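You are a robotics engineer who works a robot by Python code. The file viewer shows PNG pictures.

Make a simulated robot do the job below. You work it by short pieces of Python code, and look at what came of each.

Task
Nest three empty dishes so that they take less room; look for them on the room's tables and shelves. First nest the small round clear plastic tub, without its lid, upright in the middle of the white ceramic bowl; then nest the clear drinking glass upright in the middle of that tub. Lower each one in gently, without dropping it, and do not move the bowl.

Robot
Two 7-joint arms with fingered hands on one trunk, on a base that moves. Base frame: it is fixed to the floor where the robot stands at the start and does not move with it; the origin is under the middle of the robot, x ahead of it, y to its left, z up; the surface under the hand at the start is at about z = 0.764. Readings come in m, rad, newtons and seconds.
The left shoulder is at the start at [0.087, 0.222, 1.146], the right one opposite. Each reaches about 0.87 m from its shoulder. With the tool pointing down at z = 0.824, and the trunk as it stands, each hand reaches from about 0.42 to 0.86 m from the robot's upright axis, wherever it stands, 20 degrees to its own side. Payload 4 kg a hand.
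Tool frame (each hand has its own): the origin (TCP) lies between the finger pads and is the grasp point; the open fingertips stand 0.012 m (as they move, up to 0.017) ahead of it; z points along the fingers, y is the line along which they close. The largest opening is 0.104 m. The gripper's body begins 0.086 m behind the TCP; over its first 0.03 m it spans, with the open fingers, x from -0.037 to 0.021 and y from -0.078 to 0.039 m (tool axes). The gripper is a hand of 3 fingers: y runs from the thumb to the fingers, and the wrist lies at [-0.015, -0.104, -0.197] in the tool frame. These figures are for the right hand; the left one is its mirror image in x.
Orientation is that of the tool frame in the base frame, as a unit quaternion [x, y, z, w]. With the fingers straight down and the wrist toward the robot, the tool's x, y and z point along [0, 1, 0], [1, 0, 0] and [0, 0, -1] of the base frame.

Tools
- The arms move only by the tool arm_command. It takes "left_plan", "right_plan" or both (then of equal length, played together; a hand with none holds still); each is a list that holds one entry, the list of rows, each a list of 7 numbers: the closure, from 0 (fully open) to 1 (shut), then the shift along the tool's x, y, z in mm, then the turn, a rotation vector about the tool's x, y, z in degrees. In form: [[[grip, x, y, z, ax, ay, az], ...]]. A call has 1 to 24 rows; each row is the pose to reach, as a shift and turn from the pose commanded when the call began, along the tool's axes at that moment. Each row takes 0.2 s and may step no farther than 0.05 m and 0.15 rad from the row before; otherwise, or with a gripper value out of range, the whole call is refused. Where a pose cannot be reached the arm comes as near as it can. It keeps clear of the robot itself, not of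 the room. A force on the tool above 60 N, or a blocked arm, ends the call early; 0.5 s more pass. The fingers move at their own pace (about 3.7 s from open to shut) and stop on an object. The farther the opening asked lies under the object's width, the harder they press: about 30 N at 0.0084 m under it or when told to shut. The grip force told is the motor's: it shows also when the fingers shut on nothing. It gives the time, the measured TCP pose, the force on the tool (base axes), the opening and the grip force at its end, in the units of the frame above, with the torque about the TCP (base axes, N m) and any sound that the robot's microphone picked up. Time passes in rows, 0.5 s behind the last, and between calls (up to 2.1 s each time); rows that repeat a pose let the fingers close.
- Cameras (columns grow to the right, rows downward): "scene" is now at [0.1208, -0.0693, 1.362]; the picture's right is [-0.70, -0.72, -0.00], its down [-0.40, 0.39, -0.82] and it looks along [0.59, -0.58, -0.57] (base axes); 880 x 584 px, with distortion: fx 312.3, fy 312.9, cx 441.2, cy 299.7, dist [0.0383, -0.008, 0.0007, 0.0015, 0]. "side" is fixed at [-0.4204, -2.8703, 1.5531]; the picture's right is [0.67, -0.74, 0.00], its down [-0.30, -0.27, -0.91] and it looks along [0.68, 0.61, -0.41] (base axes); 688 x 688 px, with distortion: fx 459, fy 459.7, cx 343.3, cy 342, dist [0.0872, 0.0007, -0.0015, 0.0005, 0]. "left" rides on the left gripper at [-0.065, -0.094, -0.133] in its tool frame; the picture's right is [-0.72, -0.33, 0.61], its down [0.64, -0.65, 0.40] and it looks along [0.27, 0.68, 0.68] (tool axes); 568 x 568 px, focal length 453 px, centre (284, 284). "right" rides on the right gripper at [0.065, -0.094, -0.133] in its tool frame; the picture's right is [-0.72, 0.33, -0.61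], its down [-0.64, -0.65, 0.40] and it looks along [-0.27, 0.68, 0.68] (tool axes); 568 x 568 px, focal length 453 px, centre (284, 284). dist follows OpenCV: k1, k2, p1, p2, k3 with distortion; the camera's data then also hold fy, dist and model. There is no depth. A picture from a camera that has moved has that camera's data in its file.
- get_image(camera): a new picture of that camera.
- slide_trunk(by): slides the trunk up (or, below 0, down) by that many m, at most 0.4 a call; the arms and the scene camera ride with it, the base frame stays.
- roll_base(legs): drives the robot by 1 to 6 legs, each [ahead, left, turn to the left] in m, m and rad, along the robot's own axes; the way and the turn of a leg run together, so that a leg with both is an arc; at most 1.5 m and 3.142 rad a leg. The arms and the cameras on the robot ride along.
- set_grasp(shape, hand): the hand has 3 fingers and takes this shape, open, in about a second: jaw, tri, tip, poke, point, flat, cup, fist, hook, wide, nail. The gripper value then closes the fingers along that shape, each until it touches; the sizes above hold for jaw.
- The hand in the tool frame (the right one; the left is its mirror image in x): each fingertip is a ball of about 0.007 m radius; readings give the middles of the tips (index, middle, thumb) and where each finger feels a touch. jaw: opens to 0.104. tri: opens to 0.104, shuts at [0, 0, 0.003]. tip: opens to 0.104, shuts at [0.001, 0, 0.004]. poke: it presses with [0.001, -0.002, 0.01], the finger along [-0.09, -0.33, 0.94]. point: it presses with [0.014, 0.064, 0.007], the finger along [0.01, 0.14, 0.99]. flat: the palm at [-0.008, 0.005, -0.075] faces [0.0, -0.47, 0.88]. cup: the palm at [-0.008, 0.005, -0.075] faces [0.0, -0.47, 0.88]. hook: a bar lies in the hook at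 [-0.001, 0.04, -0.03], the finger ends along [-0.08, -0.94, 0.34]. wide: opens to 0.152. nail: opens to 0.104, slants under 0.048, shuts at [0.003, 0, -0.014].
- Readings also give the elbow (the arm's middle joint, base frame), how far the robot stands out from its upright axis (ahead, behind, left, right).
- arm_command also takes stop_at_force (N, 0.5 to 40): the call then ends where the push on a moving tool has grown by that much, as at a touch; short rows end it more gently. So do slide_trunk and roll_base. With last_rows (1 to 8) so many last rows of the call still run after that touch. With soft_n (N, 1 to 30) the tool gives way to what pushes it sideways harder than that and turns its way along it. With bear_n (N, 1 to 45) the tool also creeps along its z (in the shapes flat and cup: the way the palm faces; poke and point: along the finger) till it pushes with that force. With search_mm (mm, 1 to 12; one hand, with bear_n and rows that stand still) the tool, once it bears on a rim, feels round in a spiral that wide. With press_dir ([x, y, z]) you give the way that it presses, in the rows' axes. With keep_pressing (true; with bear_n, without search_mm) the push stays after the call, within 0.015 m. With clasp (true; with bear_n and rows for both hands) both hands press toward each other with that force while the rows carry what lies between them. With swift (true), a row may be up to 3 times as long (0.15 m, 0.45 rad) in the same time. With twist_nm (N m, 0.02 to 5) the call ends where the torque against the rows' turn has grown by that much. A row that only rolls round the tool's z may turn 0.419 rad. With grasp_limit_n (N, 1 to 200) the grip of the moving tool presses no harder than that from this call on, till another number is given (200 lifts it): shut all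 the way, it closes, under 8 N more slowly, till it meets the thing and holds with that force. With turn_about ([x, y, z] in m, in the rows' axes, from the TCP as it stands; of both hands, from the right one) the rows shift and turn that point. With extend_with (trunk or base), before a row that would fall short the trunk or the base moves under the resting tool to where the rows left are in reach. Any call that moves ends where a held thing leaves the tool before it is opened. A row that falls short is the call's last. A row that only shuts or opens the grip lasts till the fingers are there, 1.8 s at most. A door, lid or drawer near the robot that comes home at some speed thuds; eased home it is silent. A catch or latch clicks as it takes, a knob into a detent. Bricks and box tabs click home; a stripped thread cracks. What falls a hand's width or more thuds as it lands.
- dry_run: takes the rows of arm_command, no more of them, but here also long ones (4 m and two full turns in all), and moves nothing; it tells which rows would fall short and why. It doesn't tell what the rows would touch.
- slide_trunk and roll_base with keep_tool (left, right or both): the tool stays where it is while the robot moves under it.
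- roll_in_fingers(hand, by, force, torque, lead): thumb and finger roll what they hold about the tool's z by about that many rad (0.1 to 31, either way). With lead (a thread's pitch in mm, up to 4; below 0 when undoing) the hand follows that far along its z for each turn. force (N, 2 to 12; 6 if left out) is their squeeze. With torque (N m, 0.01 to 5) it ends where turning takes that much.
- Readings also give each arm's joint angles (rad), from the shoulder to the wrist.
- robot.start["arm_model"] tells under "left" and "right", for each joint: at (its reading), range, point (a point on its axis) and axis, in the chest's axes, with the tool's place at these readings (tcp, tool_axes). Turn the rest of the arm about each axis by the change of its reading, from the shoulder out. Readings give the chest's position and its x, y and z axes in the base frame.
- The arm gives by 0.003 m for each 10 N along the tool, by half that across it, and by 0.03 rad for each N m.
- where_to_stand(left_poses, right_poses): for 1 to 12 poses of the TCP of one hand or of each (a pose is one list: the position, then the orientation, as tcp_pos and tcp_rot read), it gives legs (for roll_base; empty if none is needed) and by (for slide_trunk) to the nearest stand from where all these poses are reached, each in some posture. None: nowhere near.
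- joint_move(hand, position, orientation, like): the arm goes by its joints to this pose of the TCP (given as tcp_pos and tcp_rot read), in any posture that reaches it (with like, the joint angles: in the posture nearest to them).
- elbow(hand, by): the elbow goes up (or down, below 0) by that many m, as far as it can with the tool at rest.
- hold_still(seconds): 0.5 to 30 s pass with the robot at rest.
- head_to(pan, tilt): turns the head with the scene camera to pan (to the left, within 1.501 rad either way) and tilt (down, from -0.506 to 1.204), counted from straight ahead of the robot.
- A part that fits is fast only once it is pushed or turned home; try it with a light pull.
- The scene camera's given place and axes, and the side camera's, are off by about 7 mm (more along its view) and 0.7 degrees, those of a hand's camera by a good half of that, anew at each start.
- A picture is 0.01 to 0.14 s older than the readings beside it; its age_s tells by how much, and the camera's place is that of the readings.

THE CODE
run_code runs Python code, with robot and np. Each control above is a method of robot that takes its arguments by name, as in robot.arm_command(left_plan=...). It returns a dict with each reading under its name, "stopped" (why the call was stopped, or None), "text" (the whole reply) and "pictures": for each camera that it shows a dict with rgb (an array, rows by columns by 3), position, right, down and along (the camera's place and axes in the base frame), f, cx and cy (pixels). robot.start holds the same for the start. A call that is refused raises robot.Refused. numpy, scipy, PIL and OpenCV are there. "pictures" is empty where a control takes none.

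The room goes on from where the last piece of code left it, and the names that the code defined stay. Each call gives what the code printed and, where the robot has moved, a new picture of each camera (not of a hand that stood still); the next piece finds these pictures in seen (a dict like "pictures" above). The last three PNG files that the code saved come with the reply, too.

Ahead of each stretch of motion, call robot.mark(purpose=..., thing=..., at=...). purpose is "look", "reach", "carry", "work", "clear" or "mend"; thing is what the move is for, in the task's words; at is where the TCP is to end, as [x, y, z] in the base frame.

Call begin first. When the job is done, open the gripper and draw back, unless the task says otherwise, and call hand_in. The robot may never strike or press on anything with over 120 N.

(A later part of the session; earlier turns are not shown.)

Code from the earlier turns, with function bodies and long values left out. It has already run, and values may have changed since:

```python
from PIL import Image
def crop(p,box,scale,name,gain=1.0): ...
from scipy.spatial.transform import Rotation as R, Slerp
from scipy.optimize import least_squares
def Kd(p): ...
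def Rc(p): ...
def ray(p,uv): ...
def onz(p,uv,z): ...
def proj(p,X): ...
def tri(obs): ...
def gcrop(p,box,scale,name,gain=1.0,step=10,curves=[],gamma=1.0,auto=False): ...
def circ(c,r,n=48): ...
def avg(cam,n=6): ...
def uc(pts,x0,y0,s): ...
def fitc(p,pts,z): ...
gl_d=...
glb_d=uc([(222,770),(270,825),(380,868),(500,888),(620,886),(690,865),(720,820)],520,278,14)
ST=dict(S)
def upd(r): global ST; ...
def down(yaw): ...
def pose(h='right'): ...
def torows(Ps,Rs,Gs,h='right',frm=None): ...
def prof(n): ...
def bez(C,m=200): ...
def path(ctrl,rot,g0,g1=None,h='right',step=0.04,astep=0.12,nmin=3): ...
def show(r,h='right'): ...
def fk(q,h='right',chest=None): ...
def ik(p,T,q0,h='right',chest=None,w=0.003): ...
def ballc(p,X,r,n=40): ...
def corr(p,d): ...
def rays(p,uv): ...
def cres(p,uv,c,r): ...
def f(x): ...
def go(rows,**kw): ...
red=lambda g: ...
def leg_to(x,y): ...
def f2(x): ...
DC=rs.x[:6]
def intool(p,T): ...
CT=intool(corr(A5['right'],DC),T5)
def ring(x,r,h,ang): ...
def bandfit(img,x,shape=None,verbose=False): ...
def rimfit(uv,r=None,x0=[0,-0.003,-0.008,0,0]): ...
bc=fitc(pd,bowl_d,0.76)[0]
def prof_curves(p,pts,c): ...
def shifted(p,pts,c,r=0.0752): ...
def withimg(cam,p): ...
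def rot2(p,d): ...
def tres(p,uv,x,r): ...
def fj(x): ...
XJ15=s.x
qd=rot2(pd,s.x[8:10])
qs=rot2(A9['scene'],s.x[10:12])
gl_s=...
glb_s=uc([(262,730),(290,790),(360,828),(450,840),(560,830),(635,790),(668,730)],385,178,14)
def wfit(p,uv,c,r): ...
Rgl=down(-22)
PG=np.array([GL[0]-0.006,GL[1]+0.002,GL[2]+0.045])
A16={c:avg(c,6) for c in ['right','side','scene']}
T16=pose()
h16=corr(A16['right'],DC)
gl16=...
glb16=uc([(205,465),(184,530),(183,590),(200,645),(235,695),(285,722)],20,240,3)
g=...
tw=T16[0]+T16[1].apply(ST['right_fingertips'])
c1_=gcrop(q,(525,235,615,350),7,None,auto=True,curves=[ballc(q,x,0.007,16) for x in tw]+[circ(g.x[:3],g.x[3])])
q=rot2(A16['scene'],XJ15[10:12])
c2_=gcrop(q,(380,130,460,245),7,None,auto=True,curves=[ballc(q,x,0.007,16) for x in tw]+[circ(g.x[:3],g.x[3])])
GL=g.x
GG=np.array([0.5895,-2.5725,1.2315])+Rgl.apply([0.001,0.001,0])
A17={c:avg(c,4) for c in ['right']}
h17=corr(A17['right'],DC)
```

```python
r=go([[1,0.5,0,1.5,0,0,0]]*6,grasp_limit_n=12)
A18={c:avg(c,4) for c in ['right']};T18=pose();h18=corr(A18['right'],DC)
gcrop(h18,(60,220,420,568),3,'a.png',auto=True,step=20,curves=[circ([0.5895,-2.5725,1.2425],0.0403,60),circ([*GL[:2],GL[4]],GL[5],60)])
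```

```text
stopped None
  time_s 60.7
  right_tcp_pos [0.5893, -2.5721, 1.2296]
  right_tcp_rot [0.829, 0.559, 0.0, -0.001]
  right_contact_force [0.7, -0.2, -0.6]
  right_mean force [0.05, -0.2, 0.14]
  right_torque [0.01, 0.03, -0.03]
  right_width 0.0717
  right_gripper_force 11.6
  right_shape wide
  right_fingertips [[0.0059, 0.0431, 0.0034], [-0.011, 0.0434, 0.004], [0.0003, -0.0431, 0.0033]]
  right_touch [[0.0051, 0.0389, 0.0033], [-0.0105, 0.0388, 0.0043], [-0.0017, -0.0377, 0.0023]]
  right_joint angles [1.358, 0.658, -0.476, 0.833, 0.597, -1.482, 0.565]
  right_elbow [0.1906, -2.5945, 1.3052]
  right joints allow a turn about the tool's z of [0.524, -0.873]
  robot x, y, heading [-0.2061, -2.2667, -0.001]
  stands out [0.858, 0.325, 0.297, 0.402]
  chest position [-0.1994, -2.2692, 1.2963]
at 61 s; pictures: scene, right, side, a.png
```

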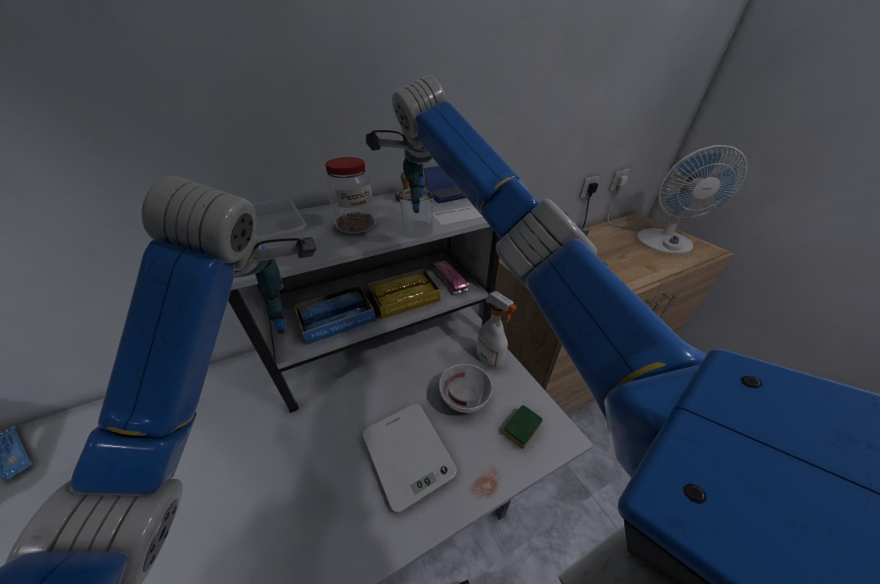

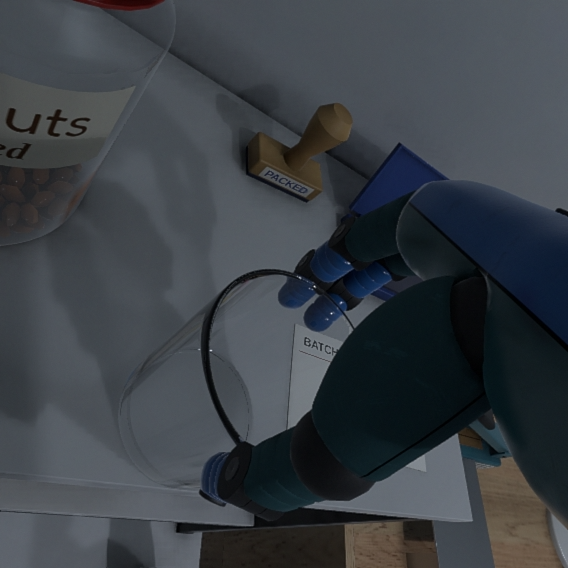

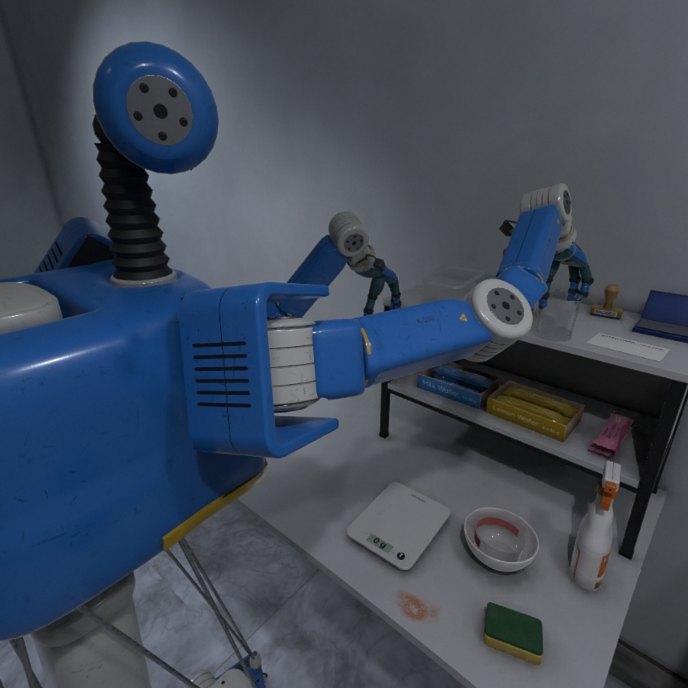

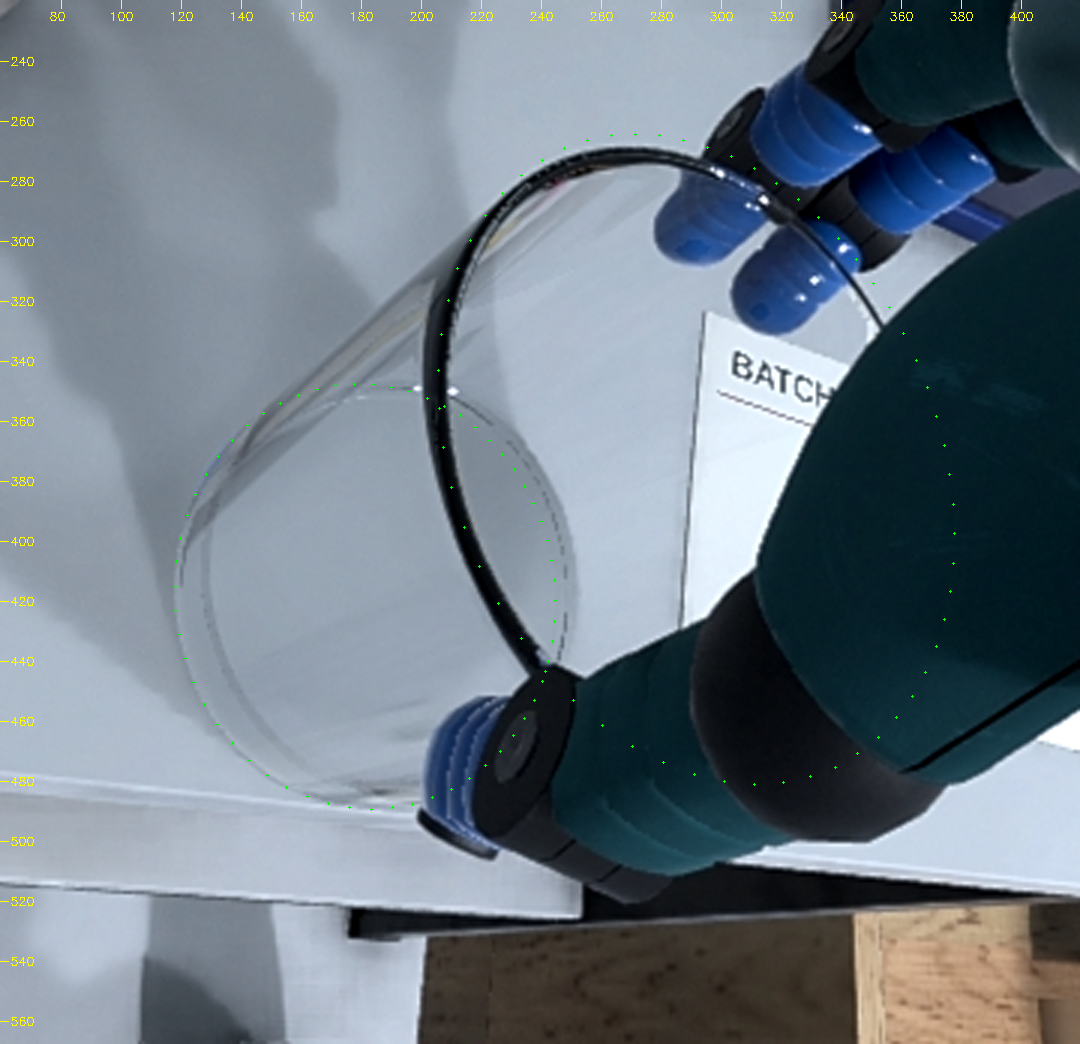

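```python
robot.mark(purpose='carry',thing='clear drinking glass into the tub',at=[0.369,-2.607,0.80])
p0=pose()[0]
r=go(path([p0+[0,0,0.015],p0+[-0.004,0,0.022]],None,1,1,step=0.008))
A19={c:avg(c,4) for c in ['right']};T19=pose()
Image.fromarray(np.hstack([gcrop(q['right'],(100,230,380,540),2,None,auto=True,step=20) for q in (A18,A19)])).save('a.png')
TC=XJ15[4:7].copy();PA=np.array([TC[0],TC[1]+0.002,0.875])
ctrl=[(0.42,-2.585,1.275),(0.36,-2.605,1.22),PA+[0,0,0.15],PA]
print(bez([pose()[0],*ctrl])[::16])
rowsC=path(ctrl,down(-28),1,1,step=0.032);print(len(rowsC),robot.dry_run(right_plan=[rowsC])['text'])
```

```text
stopped None
  time_s 62.7
  right_tcp_pos [0.5856, -2.5726, 1.2518]
  right_tcp_rot [0.829, 0.559, 0.0, -0.001]
  right_contact_force [0.8, -0.3, -2.6]
  right_torque [-0.01, -0.01, -0.01]
  right_width 0.07
  right_gripper_force 11.5
  right_shape wide
  right_fingertips [[0.0059, 0.0431, 0.0034], [-0.011, 0.0434, 0.004], [0.0003, -0.0431, 0.0033]]
  right_touch [[0.0044, 0.0388, 0.0042], [-0.011, 0.0385, 0.0024], [-0.0011, -0.0381, 0.0033]]
  right_joint angles [1.393, 0.682, -0.501, 0.841, 0.63, -1.513, 0.569]
  right_elbow [0.1881, -2.5957, 1.3203]
  right joints allow a turn about the tool's z of [0.524, -0.873]
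  robot x, y, heading [-0.2061, -2.2667, -0.001]
  stands out [0.854, 0.325, 0.297, 0.406]
  chest position [-0.1981, -2.2698, 1.2975]
[[ 0.5856 -2.5726  1.2518]
 [ 0.5364 -2.5768  1.2561]
 [ 0.4948 -2.5813  1.2537]
 [ 0.4605 -2.5859  1.2443]
 [ 0.4327 -2.5902  1.2275]
 [ 0.411  -2.5941  1.2037]
 [ 0.3947 -2.5975  1.173 ]
 [ 0.383  -2.6003  1.1361]
 [ 0.3753 -2.6025  1.0938]
 [ 0.3708 -2.604   1.0473]
 [ 0.3687 -2.605   0.9978]
 [ 0.3682 -2.6055  0.9469]
 [ 0.3683 -2.6056  0.8964]]
24 every row is in reach
right fingertips at the last pose, as now bent (base frame): [[0.41, -2.619, 0.87], [0.402, -2.634, 0.87], [0.332, -2.584, 0.87]]
at 63 s; pictures: scene, right, side, a.png
```

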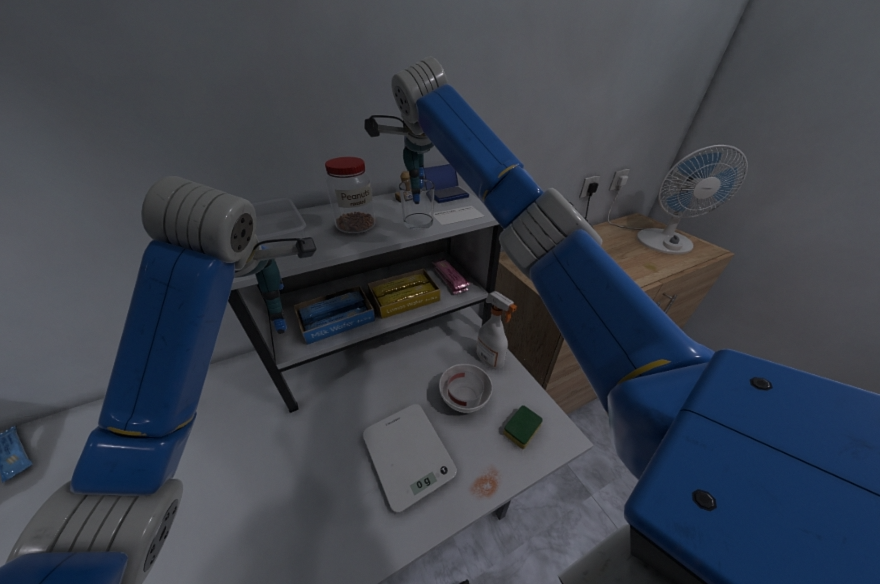

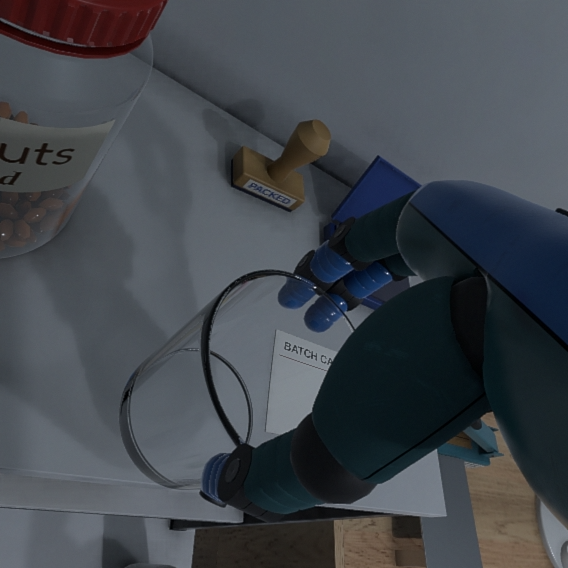

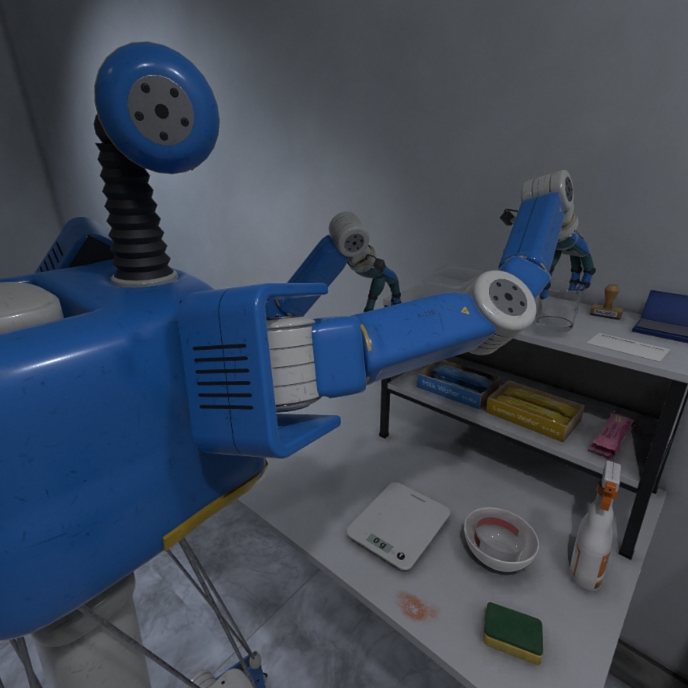

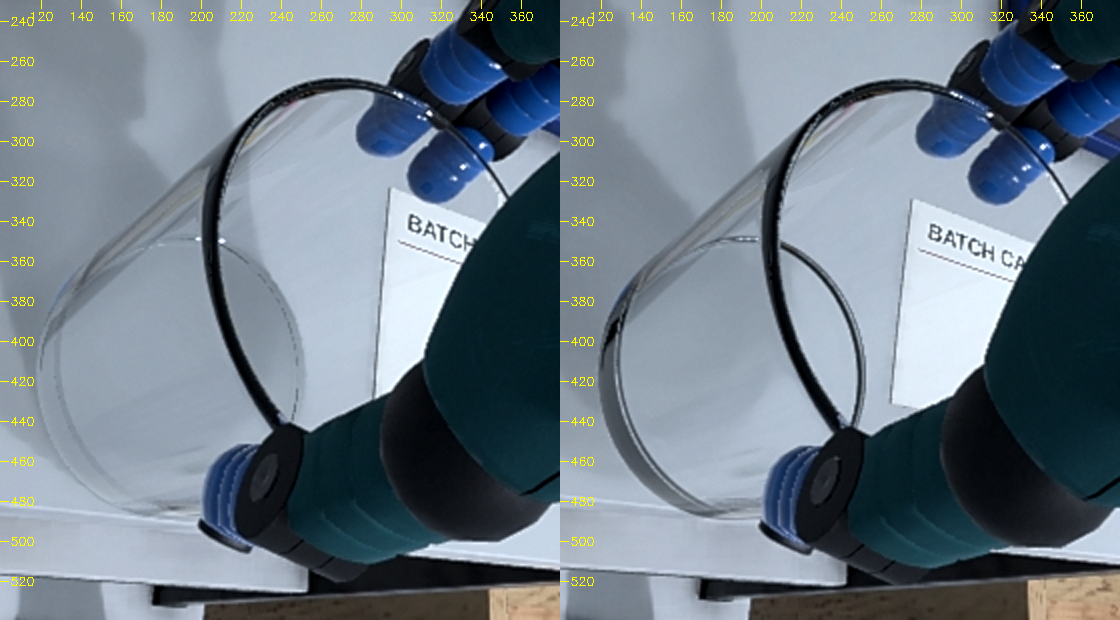

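```python
r=go(rowsC)
A20={c:avg(c,6) for c in ['right','side','scene']};T20=pose();h20=corr(A20['right'],DC)
def tcirc(x,r,h=0,n=90): return x[:3]+R.from_rotvec([x[3],x[4],0]).apply(circ([0,0,h],r,n))
TX=np.r_[XJ15[4:7],XJ15[12:14]]
gcrop(h20,(0,240,380,568),3,'a.png',auto=True,step=20,curves=[tcirc(TX,0.05),circ(XJ15[:3],0.0732,90)])
```

```text
stopped None
  time_s 68.6
  right_tcp_pos [0.3683, -2.6044, 0.8744]
  right_tcp_rot [0.857, 0.516, 0.003, 0.001]
  right_contact_force [0.1, -0.5, -2.3]
  right_torque [0.0, 0.02, 0.01]
  right_width 0.0701
  right_gripper_force 11.7
  right_shape wide
  right_fingertips [[0.0059, 0.0431, 0.0034], [-0.011, 0.0434, 0.004], [0.0003, -0.0431, 0.0033]]
  right_touch [[0.0045, 0.0368, 0.0039], [-0.0116, 0.0384, 0.0036], [-0.0012, -0.0383, 0.0027]]
  right_joint angles [0.291, 0.829, -0.496, 1.737, 0.29, -1.255, 1.121]
  right_elbow [-0.0197, -2.7143, 1.0888]
  right joints allow a turn about the tool's z of [2.793, -2.967]
  robot x, y, heading [-0.2061, -2.2667, -0.001]
  stands out [0.688, 0.325, 0.296, 0.528]
  chest position [-0.1999, -2.2704, 1.2973]
at 69 s; pictures: scene, right, side, a.png
```

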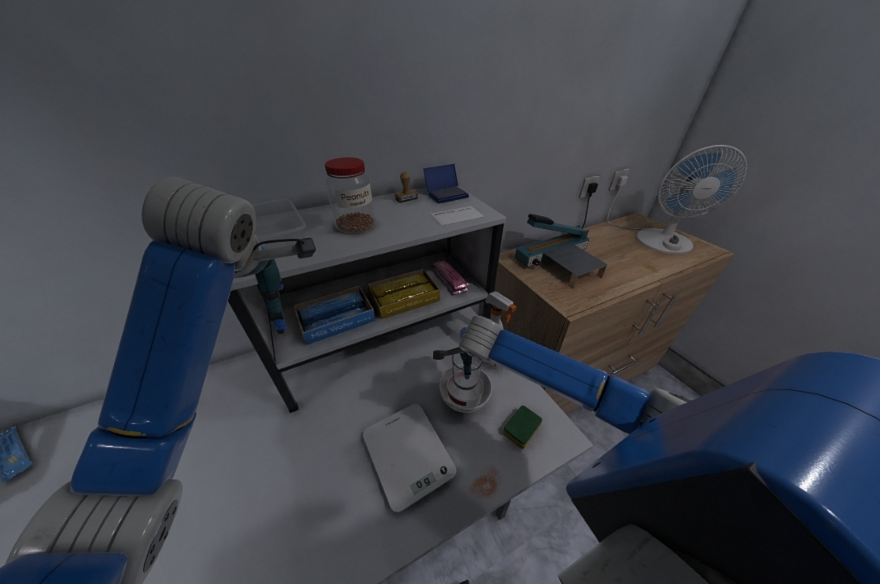

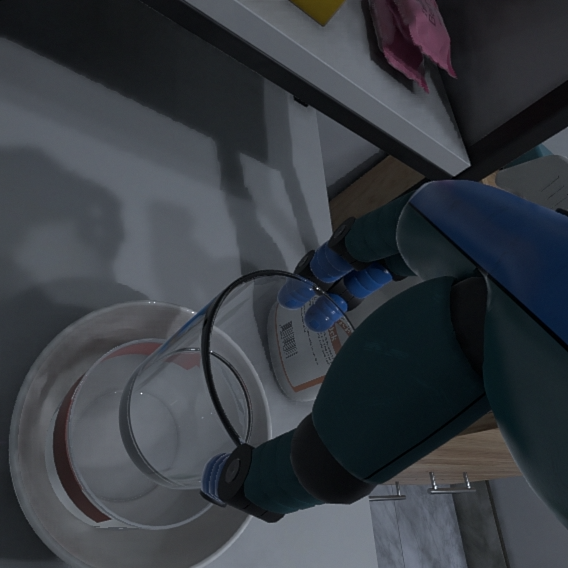

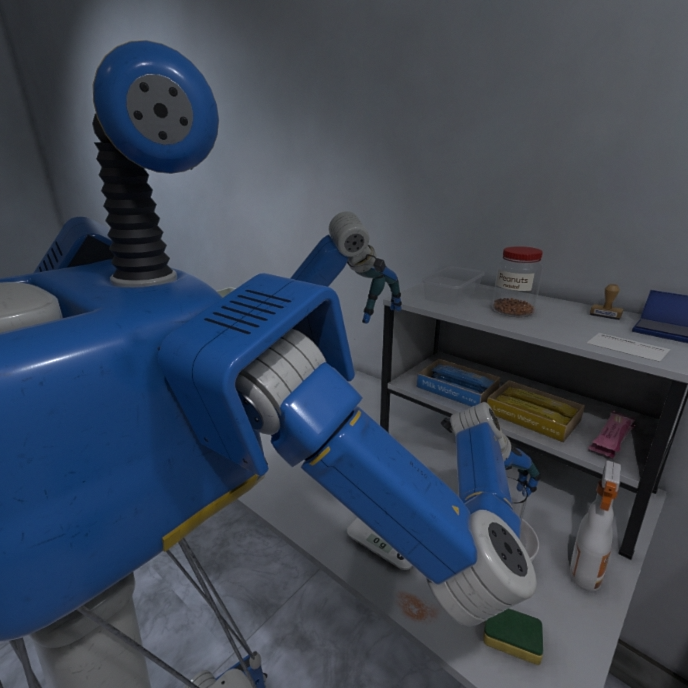

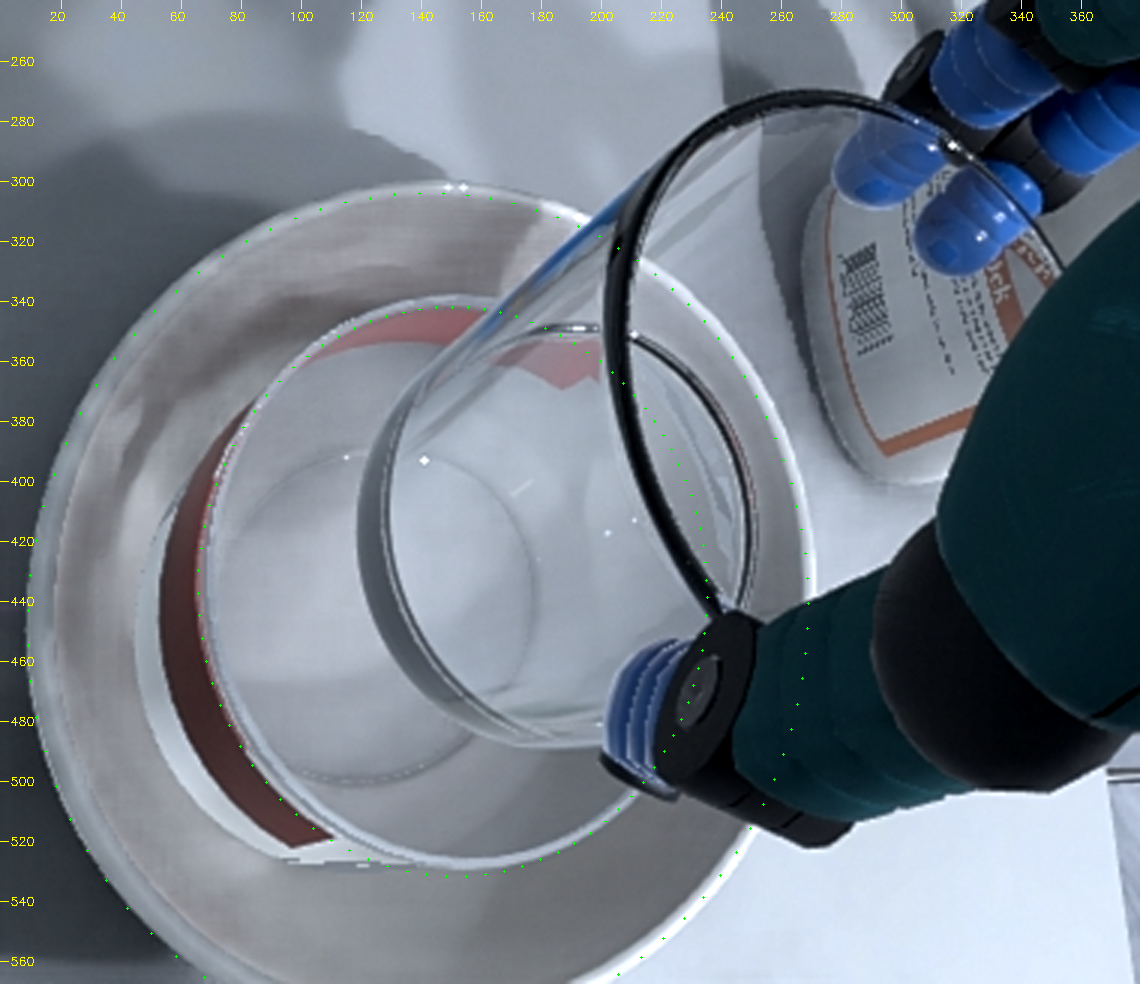

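```python
rim20=uc([(450,298),(380,310),(310,348),(255,405),(220,475),(208,560),(211,650),(238,735),(285,798),(340,838),(400,859),(470,864),(540,849),(600,818),(635,792)],0,240,3)
mid20=uc([(450,187),(350,197),(250,235),(160,305),(85,405),(48,510),(40,620),(62,750),(115,860),(200,955),(540,205),(670,285),(740,370),(790,475),(810,580),(745,840),(690,915),(620,968)],0,240,3)
w=wfit(h20,rim20,TX[:3],0.05);print('tub',w,'bowl',wfit(h20,mid20,XJ15[:3],0.0733))
gr=uc([(820,89),(750,101),(690,135),(645,180),(612,245),(602,320),(609,400),(632,480),(668,555),(705,610),(880,100),(940,130),(1000,183),(1055,255)],0,240,3)
gb=uc([(385,425),(362,480),(357,545),(372,620),(405,680),(455,725),(520,746),(580,747)],0,240,3)
print('glass rim in tool',fitc(CT,gr,-0.0115),'bottom',fitc(CT,gb,0.079))
tw=wfit(h20,rim20,TX[:3],0.05);print('tub rim in tool',T20[1].inv().apply(tw[0]-T20[0]))
print('tub floor centre',tcirc(np.r_[tw[0],TX[3:]],0,-0.048,1),'glass bottom',T20[0]+T20[1].apply([*fitc(CT,gb,0.079)[0][:2],0.079]))
```

```text
tub (array([ 0.3698, -2.6081,  0.7691]), array([ 1.8527, -0.6857]), np.float64(0.813568316638123)) bowl (array([ 0.3707, -2.6087,  0.7686]), array([1.2777, 1.6258]), np.float64(0.4998614531629479))
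glass rim in tool (array([-0.0007,  0.0002,  0.0403]), np.float64(0.0004)) bottom (array([-0.0009,  0.0001,  0.0343]), np.float64(0.0001))
tub rim in tool [-0.003   0.0026  0.1053]
tub floor centre [[ 0.3682 -2.6051  0.7213]] glass bottom [ 0.3684 -2.6051  0.7954]
at 69 s; pictures: none, as the robot has not moved
```

```python
p0,r0=pose();Rf=down(-28);off=Rf.apply([-0.0009,0.0001,0])
zs=[0.868,0.855,0.84,0.826,0.815,0.809,0.806]+list(0.806-0.0008*np.arange(1,18))
Ps=[np.array([np.interp(z,[0.797,0.803,0.83,0.874],[0.3698,0.3686,0.3686,p0[0]+off[0]]),np.interp(z,[0.797,0.803,0.83,0.874],[-2.608,-2.606,-2.606,p0[1]+off[1]]),z])-off for z in zs]
Rs=Slerp([0,1],R.concatenate([r0,Rf]))(np.minimum(1,np.arange(1,25)/4))
r=go(torows(Ps,Rs,[1]*24),stop_at_force=3.0)
A21={c:avg(c,6) for c in ['right','side']};T21=pose();h21=corr(A21['right'],DC)
gcrop(h21,(0,220,400,568),3,'a.png',auto=True,step=20,curves=[tcirc(TX,0.05),circ(XJ15[:3],0.0732,90)])
gcrop(A21['side'],(480,495,550,580),13,'b.png',auto=True,curves=[circ([*bc[:2],0.76],bc[2])])
```

```text
stopped stopped in row 13 (right hand): the force on the tool changed by as much as was asked; the commanded pose now lies on the row's line, as far along as the tool got
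  time_s 73.1
  right_tcp_pos [0.3695, -2.6041, 0.802]
  right_tcp_rot [0.858, 0.513, -0.004, 0.001]
  right_contact_force [0.1, -0.5, -1.9]
  right_torque [0.01, 0.02, 0.0]
  right_width 0.0701
  right_gripper_force 12.2
  right_shape wide
  right_fingertips [[0.0059, 0.0431, 0.0034], [-0.011, 0.0434, 0.004], [0.0003, -0.0431, 0.0033]]
  right_touch [[0.0049, 0.039, 0.0039], [-0.0104, 0.0375, 0.004], [-0.0009, -0.0381, 0.0037]]
  right_joint angles [0.276, 0.731, -0.548, 1.548, 0.185, -1.107, 1.138]
  right_elbow [-0.0197, -2.6863, 1.066]
  right joints allow a turn about the tool's z of [1.92, -0.873]
  robot x, y, heading [-0.2061, -2.2667, -0.001]
  stands out [0.688, 0.325, 0.296, 0.503]
  chest position [-0.2001, -2.2702, 1.2973]
  stopped in row 13 (right hand) the force on the tool changed by as much as was asked; the commanded pose now lies on the row's line, as far along as the tool got
at 73 s; pictures: scene, right, side, a.png, b.png
```

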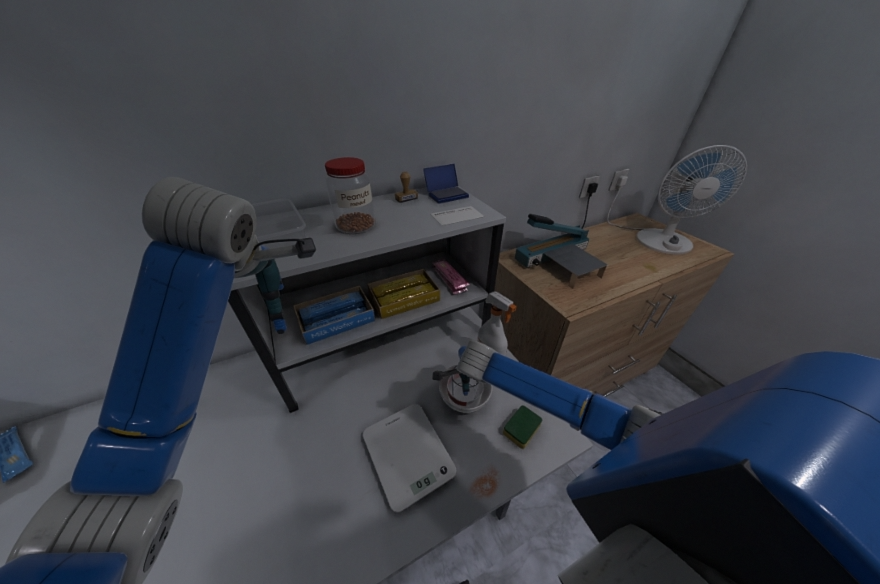

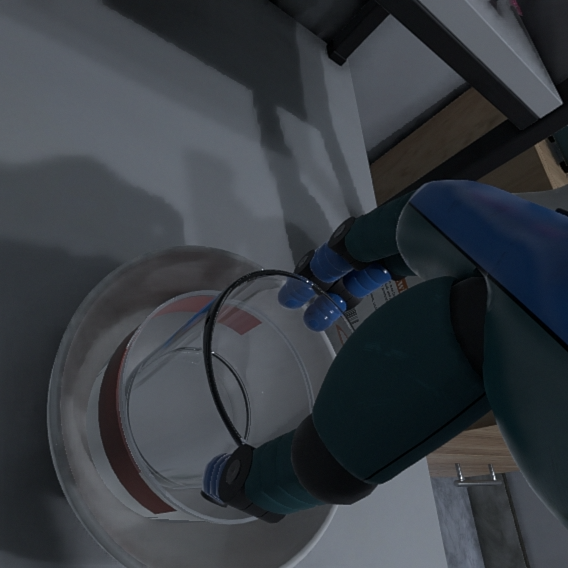

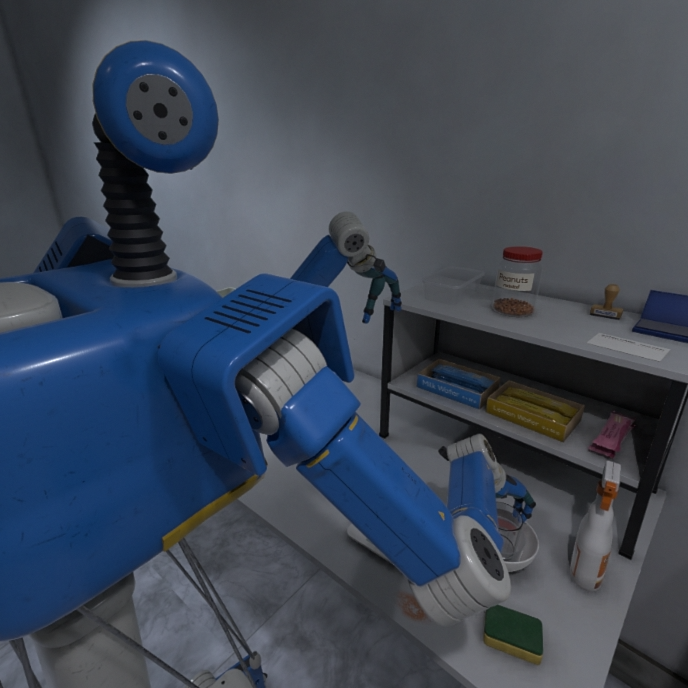

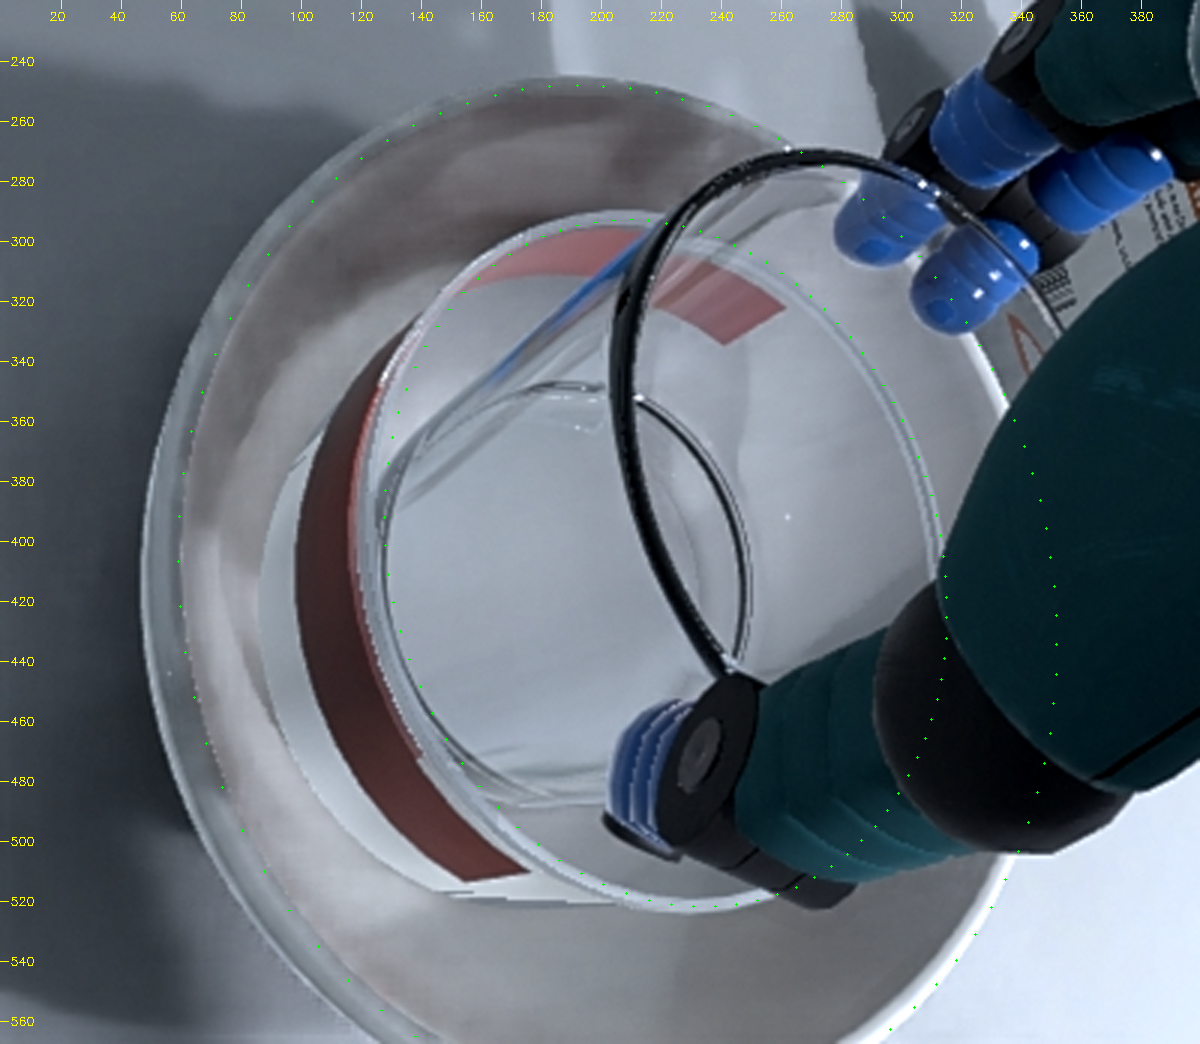

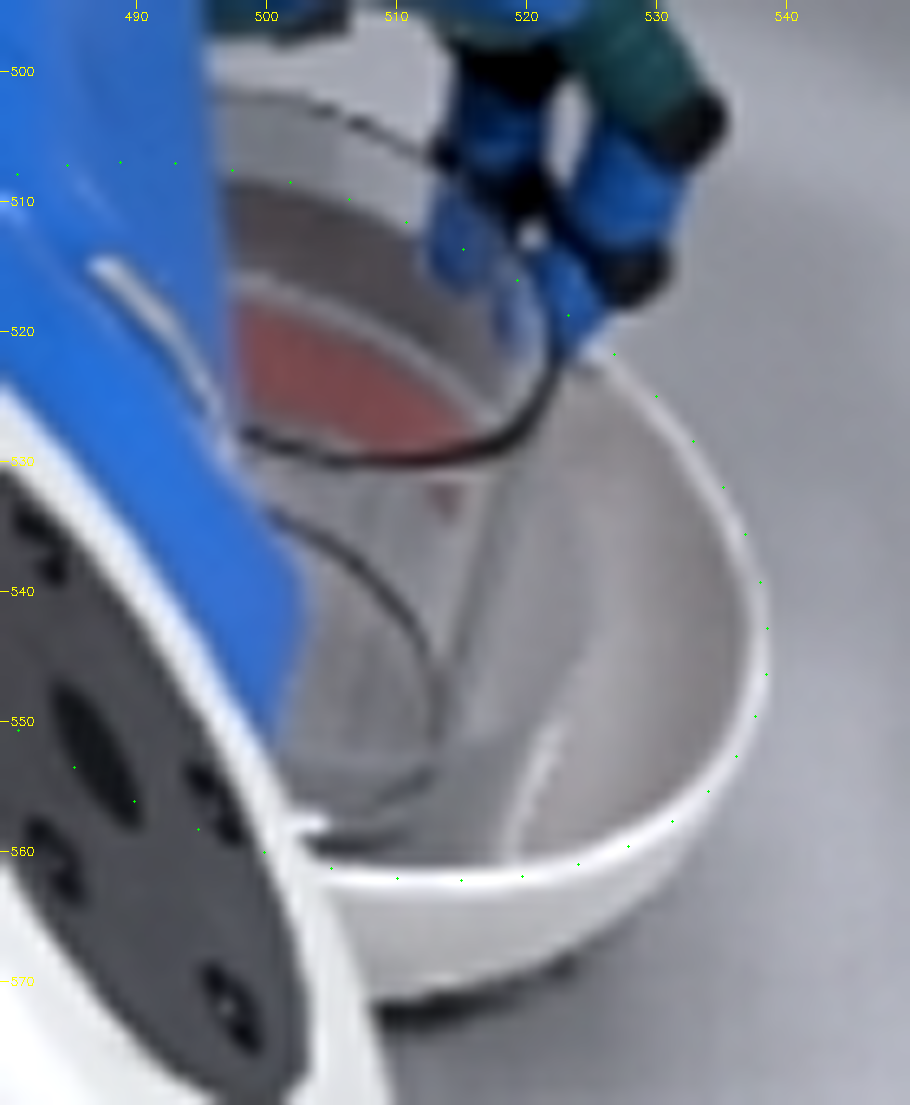

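```python
p0,r0=pose()
Ps=[p0+[0.0,-0.003*min(1,k/5),-0.0004*k] for k in range(1,11)]
r=go(torows(Ps,[r0]*10,[1]*10),stop_at_force=4.5)
A22={c:avg(c,6) for c in ['right','side']};T22=pose();h22=corr(A22['right'],DC)
gcrop(h22,(0,220,400,568),3,'a.png',auto=True,step=20)
gcrop(A22['side'],(480,495,550,580),13,'b.png',auto=True,curves=[circ([*bc[:2],0.76],bc[2])])
```

```text
stopped stopped in row 10 (right hand): the force on the tool changed by as much as was asked; the commanded pose now lies on the row's line, as far along as the tool got
  time_s 75.6
  right_tcp_pos [0.3702, -2.6091, 0.8018]
  right_tcp_rot [0.858, 0.513, -0.004, 0.001]
  right_contact_force [0.6, -0.6, -0.8]
  right_torque [0.02, 0.03, -0.02]
  right_width 0.0715
  right_gripper_force 11.4
  right_shape wide
  right_fingertips [[0.0059, 0.0431, 0.0034], [-0.011, 0.0434, 0.004], [0.0003, -0.0431, 0.0033]]
  right_touch [[0.0048, 0.038, 0.003], [-0.0102, 0.0384, 0.0036], [-0.0011, -0.0378, 0.0024]]
  right_joint angles [0.276, 0.731, -0.546, 1.539, 0.188, -1.1, 1.134]
  right_elbow [-0.0215, -2.691, 1.0687]
  right joints allow a turn about the tool's z of [1.92, -0.873]
  robot x, y, heading [-0.2061, -2.2667, -0.001]
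  stands out [0.687, 0.325, 0.297, 0.503]
  chest position [-0.2007, -2.2696, 1.2972]
  stopped in row 10 (right hand) the force on the tool changed by as much as was asked; the commanded pose now lies on the row's line, as far along as the tool got
at 76 s; pictures: scene, side, a.png, b.png
```

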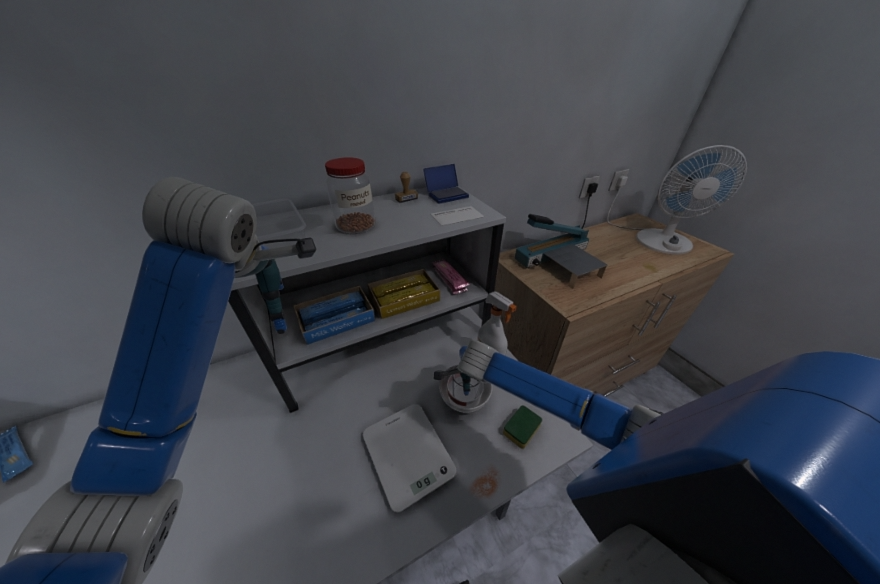

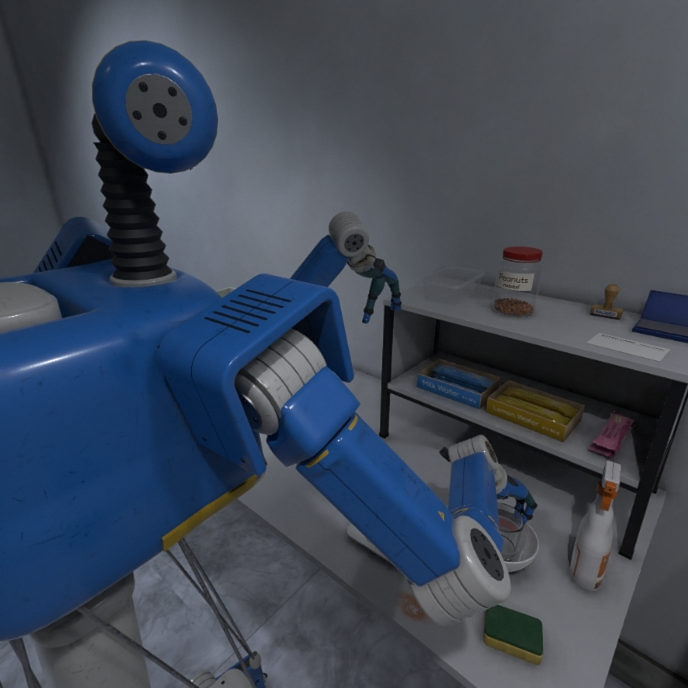

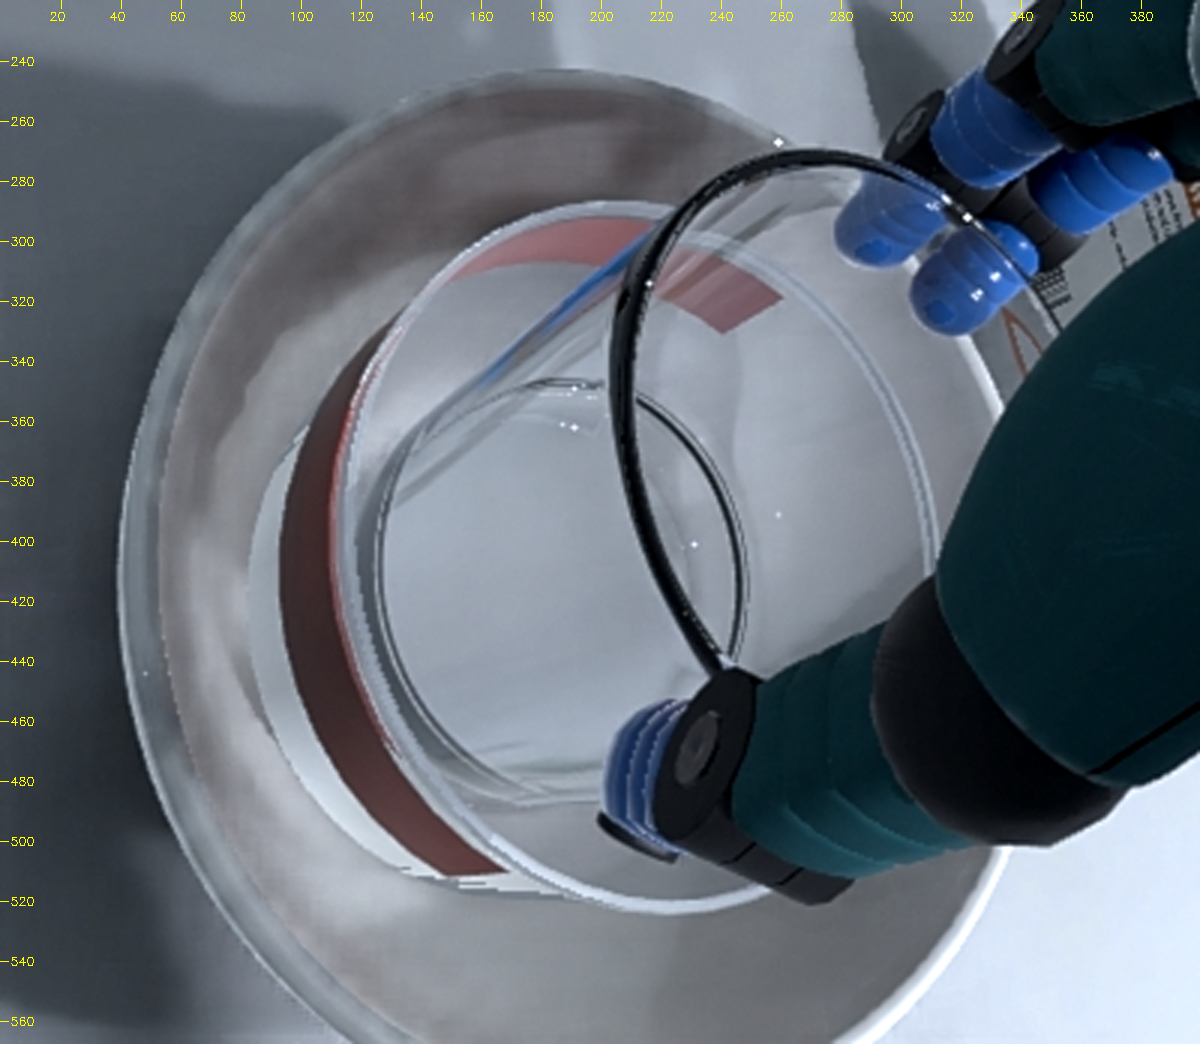

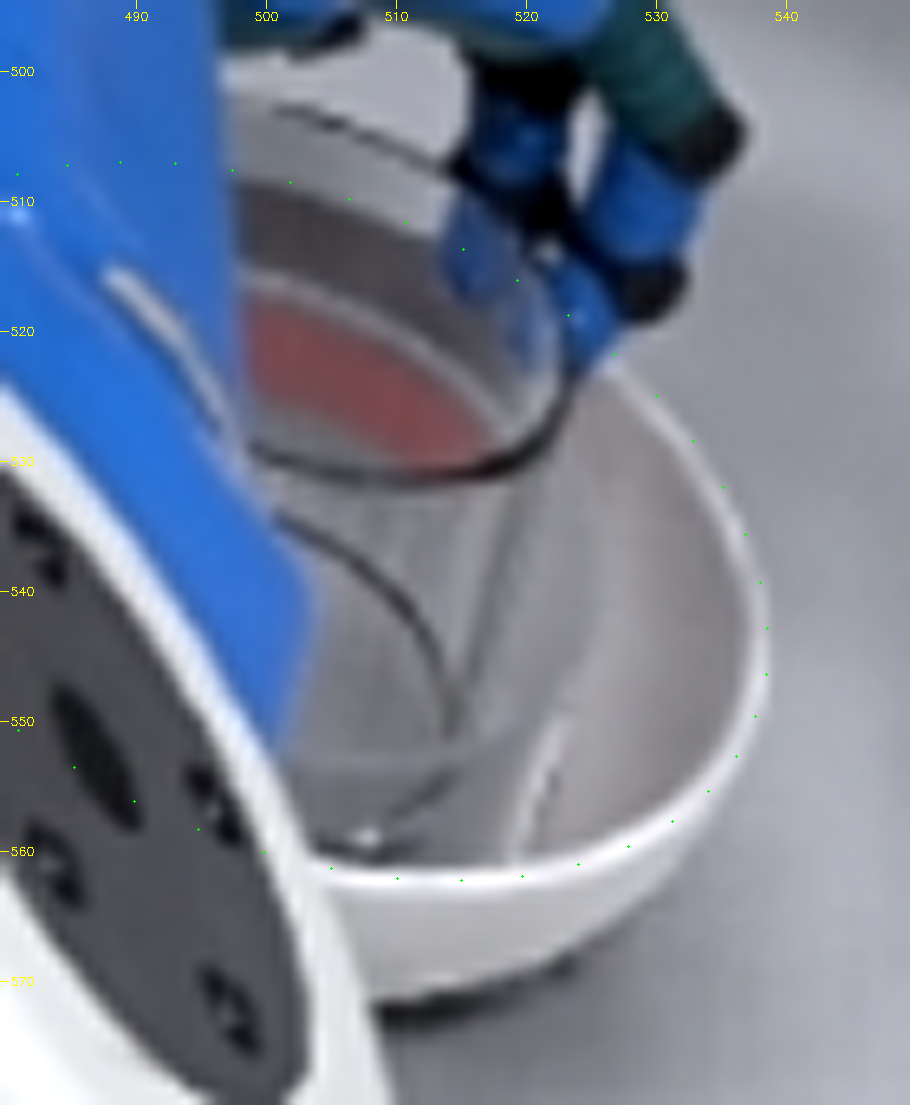

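```python
p0,r0=pose();E=p0+[-0.03,0.015,0.20]
robot.mark(purpose='clear',thing='clear drinking glass',at=list(map(float,E)))
rows=[[0.49,0,0,0,0,0,0],[0.42,0,0,0,0,0,0],[0.36,0,0,0,0,0,0]]+path([p0+[0,0,0.08],p0+[0,0,0.15],E],None,0.35,0.28,step=0.028)
r=go(rows)
A23={c:avg(c,6) for c in ['right','side','scene']};T23=pose();h23=corr(A23['right'],DC)
gcrop(h23,(0,240,320,568),3,'a.png',auto=True,step=20)
gcrop(A23['side'],(450,485,555,585),10,'b.png',auto=True,curves=[circ([*bc[:2],0.76],bc[2])])
gcrop(A23['scene'],(430,352,502,420),14,'c.png',auto=True)
```

```text
stopped None
  time_s 79.7
  right_tcp_pos [0.3381, -2.5948, 1.0013]
  right_tcp_rot [0.858, 0.513, -0.003, 0.002]
  right_contact_force [0.6, -0.1, -0.8]
  right_torque [-0.01, 0.01, 0.0]
  right_width 0.1093
  right_gripper_force 0.1
  right_shape wide
  right_fingertips [[0.0056, 0.0607, 0.0002], [-0.0116, 0.062, 0.0019], [0.0007, -0.0623, 0.0005]]
  right_joint angles [0.325, 0.941, -0.335, 2.059, 0.456, -1.595, 1.107]
  right_elbow [-0.0157, -2.7401, 1.1233]
  right joints allow a turn about the tool's z of [1.745, -4.014]
  robot x, y, heading [-0.2061, -2.2667, -0.001]
  stands out [0.687, 0.325, 0.296, 0.554]
  chest position [-0.2006, -2.2698, 1.2975]
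at 80 s; pictures: scene, right, side, a.png, b.png, c.png
```

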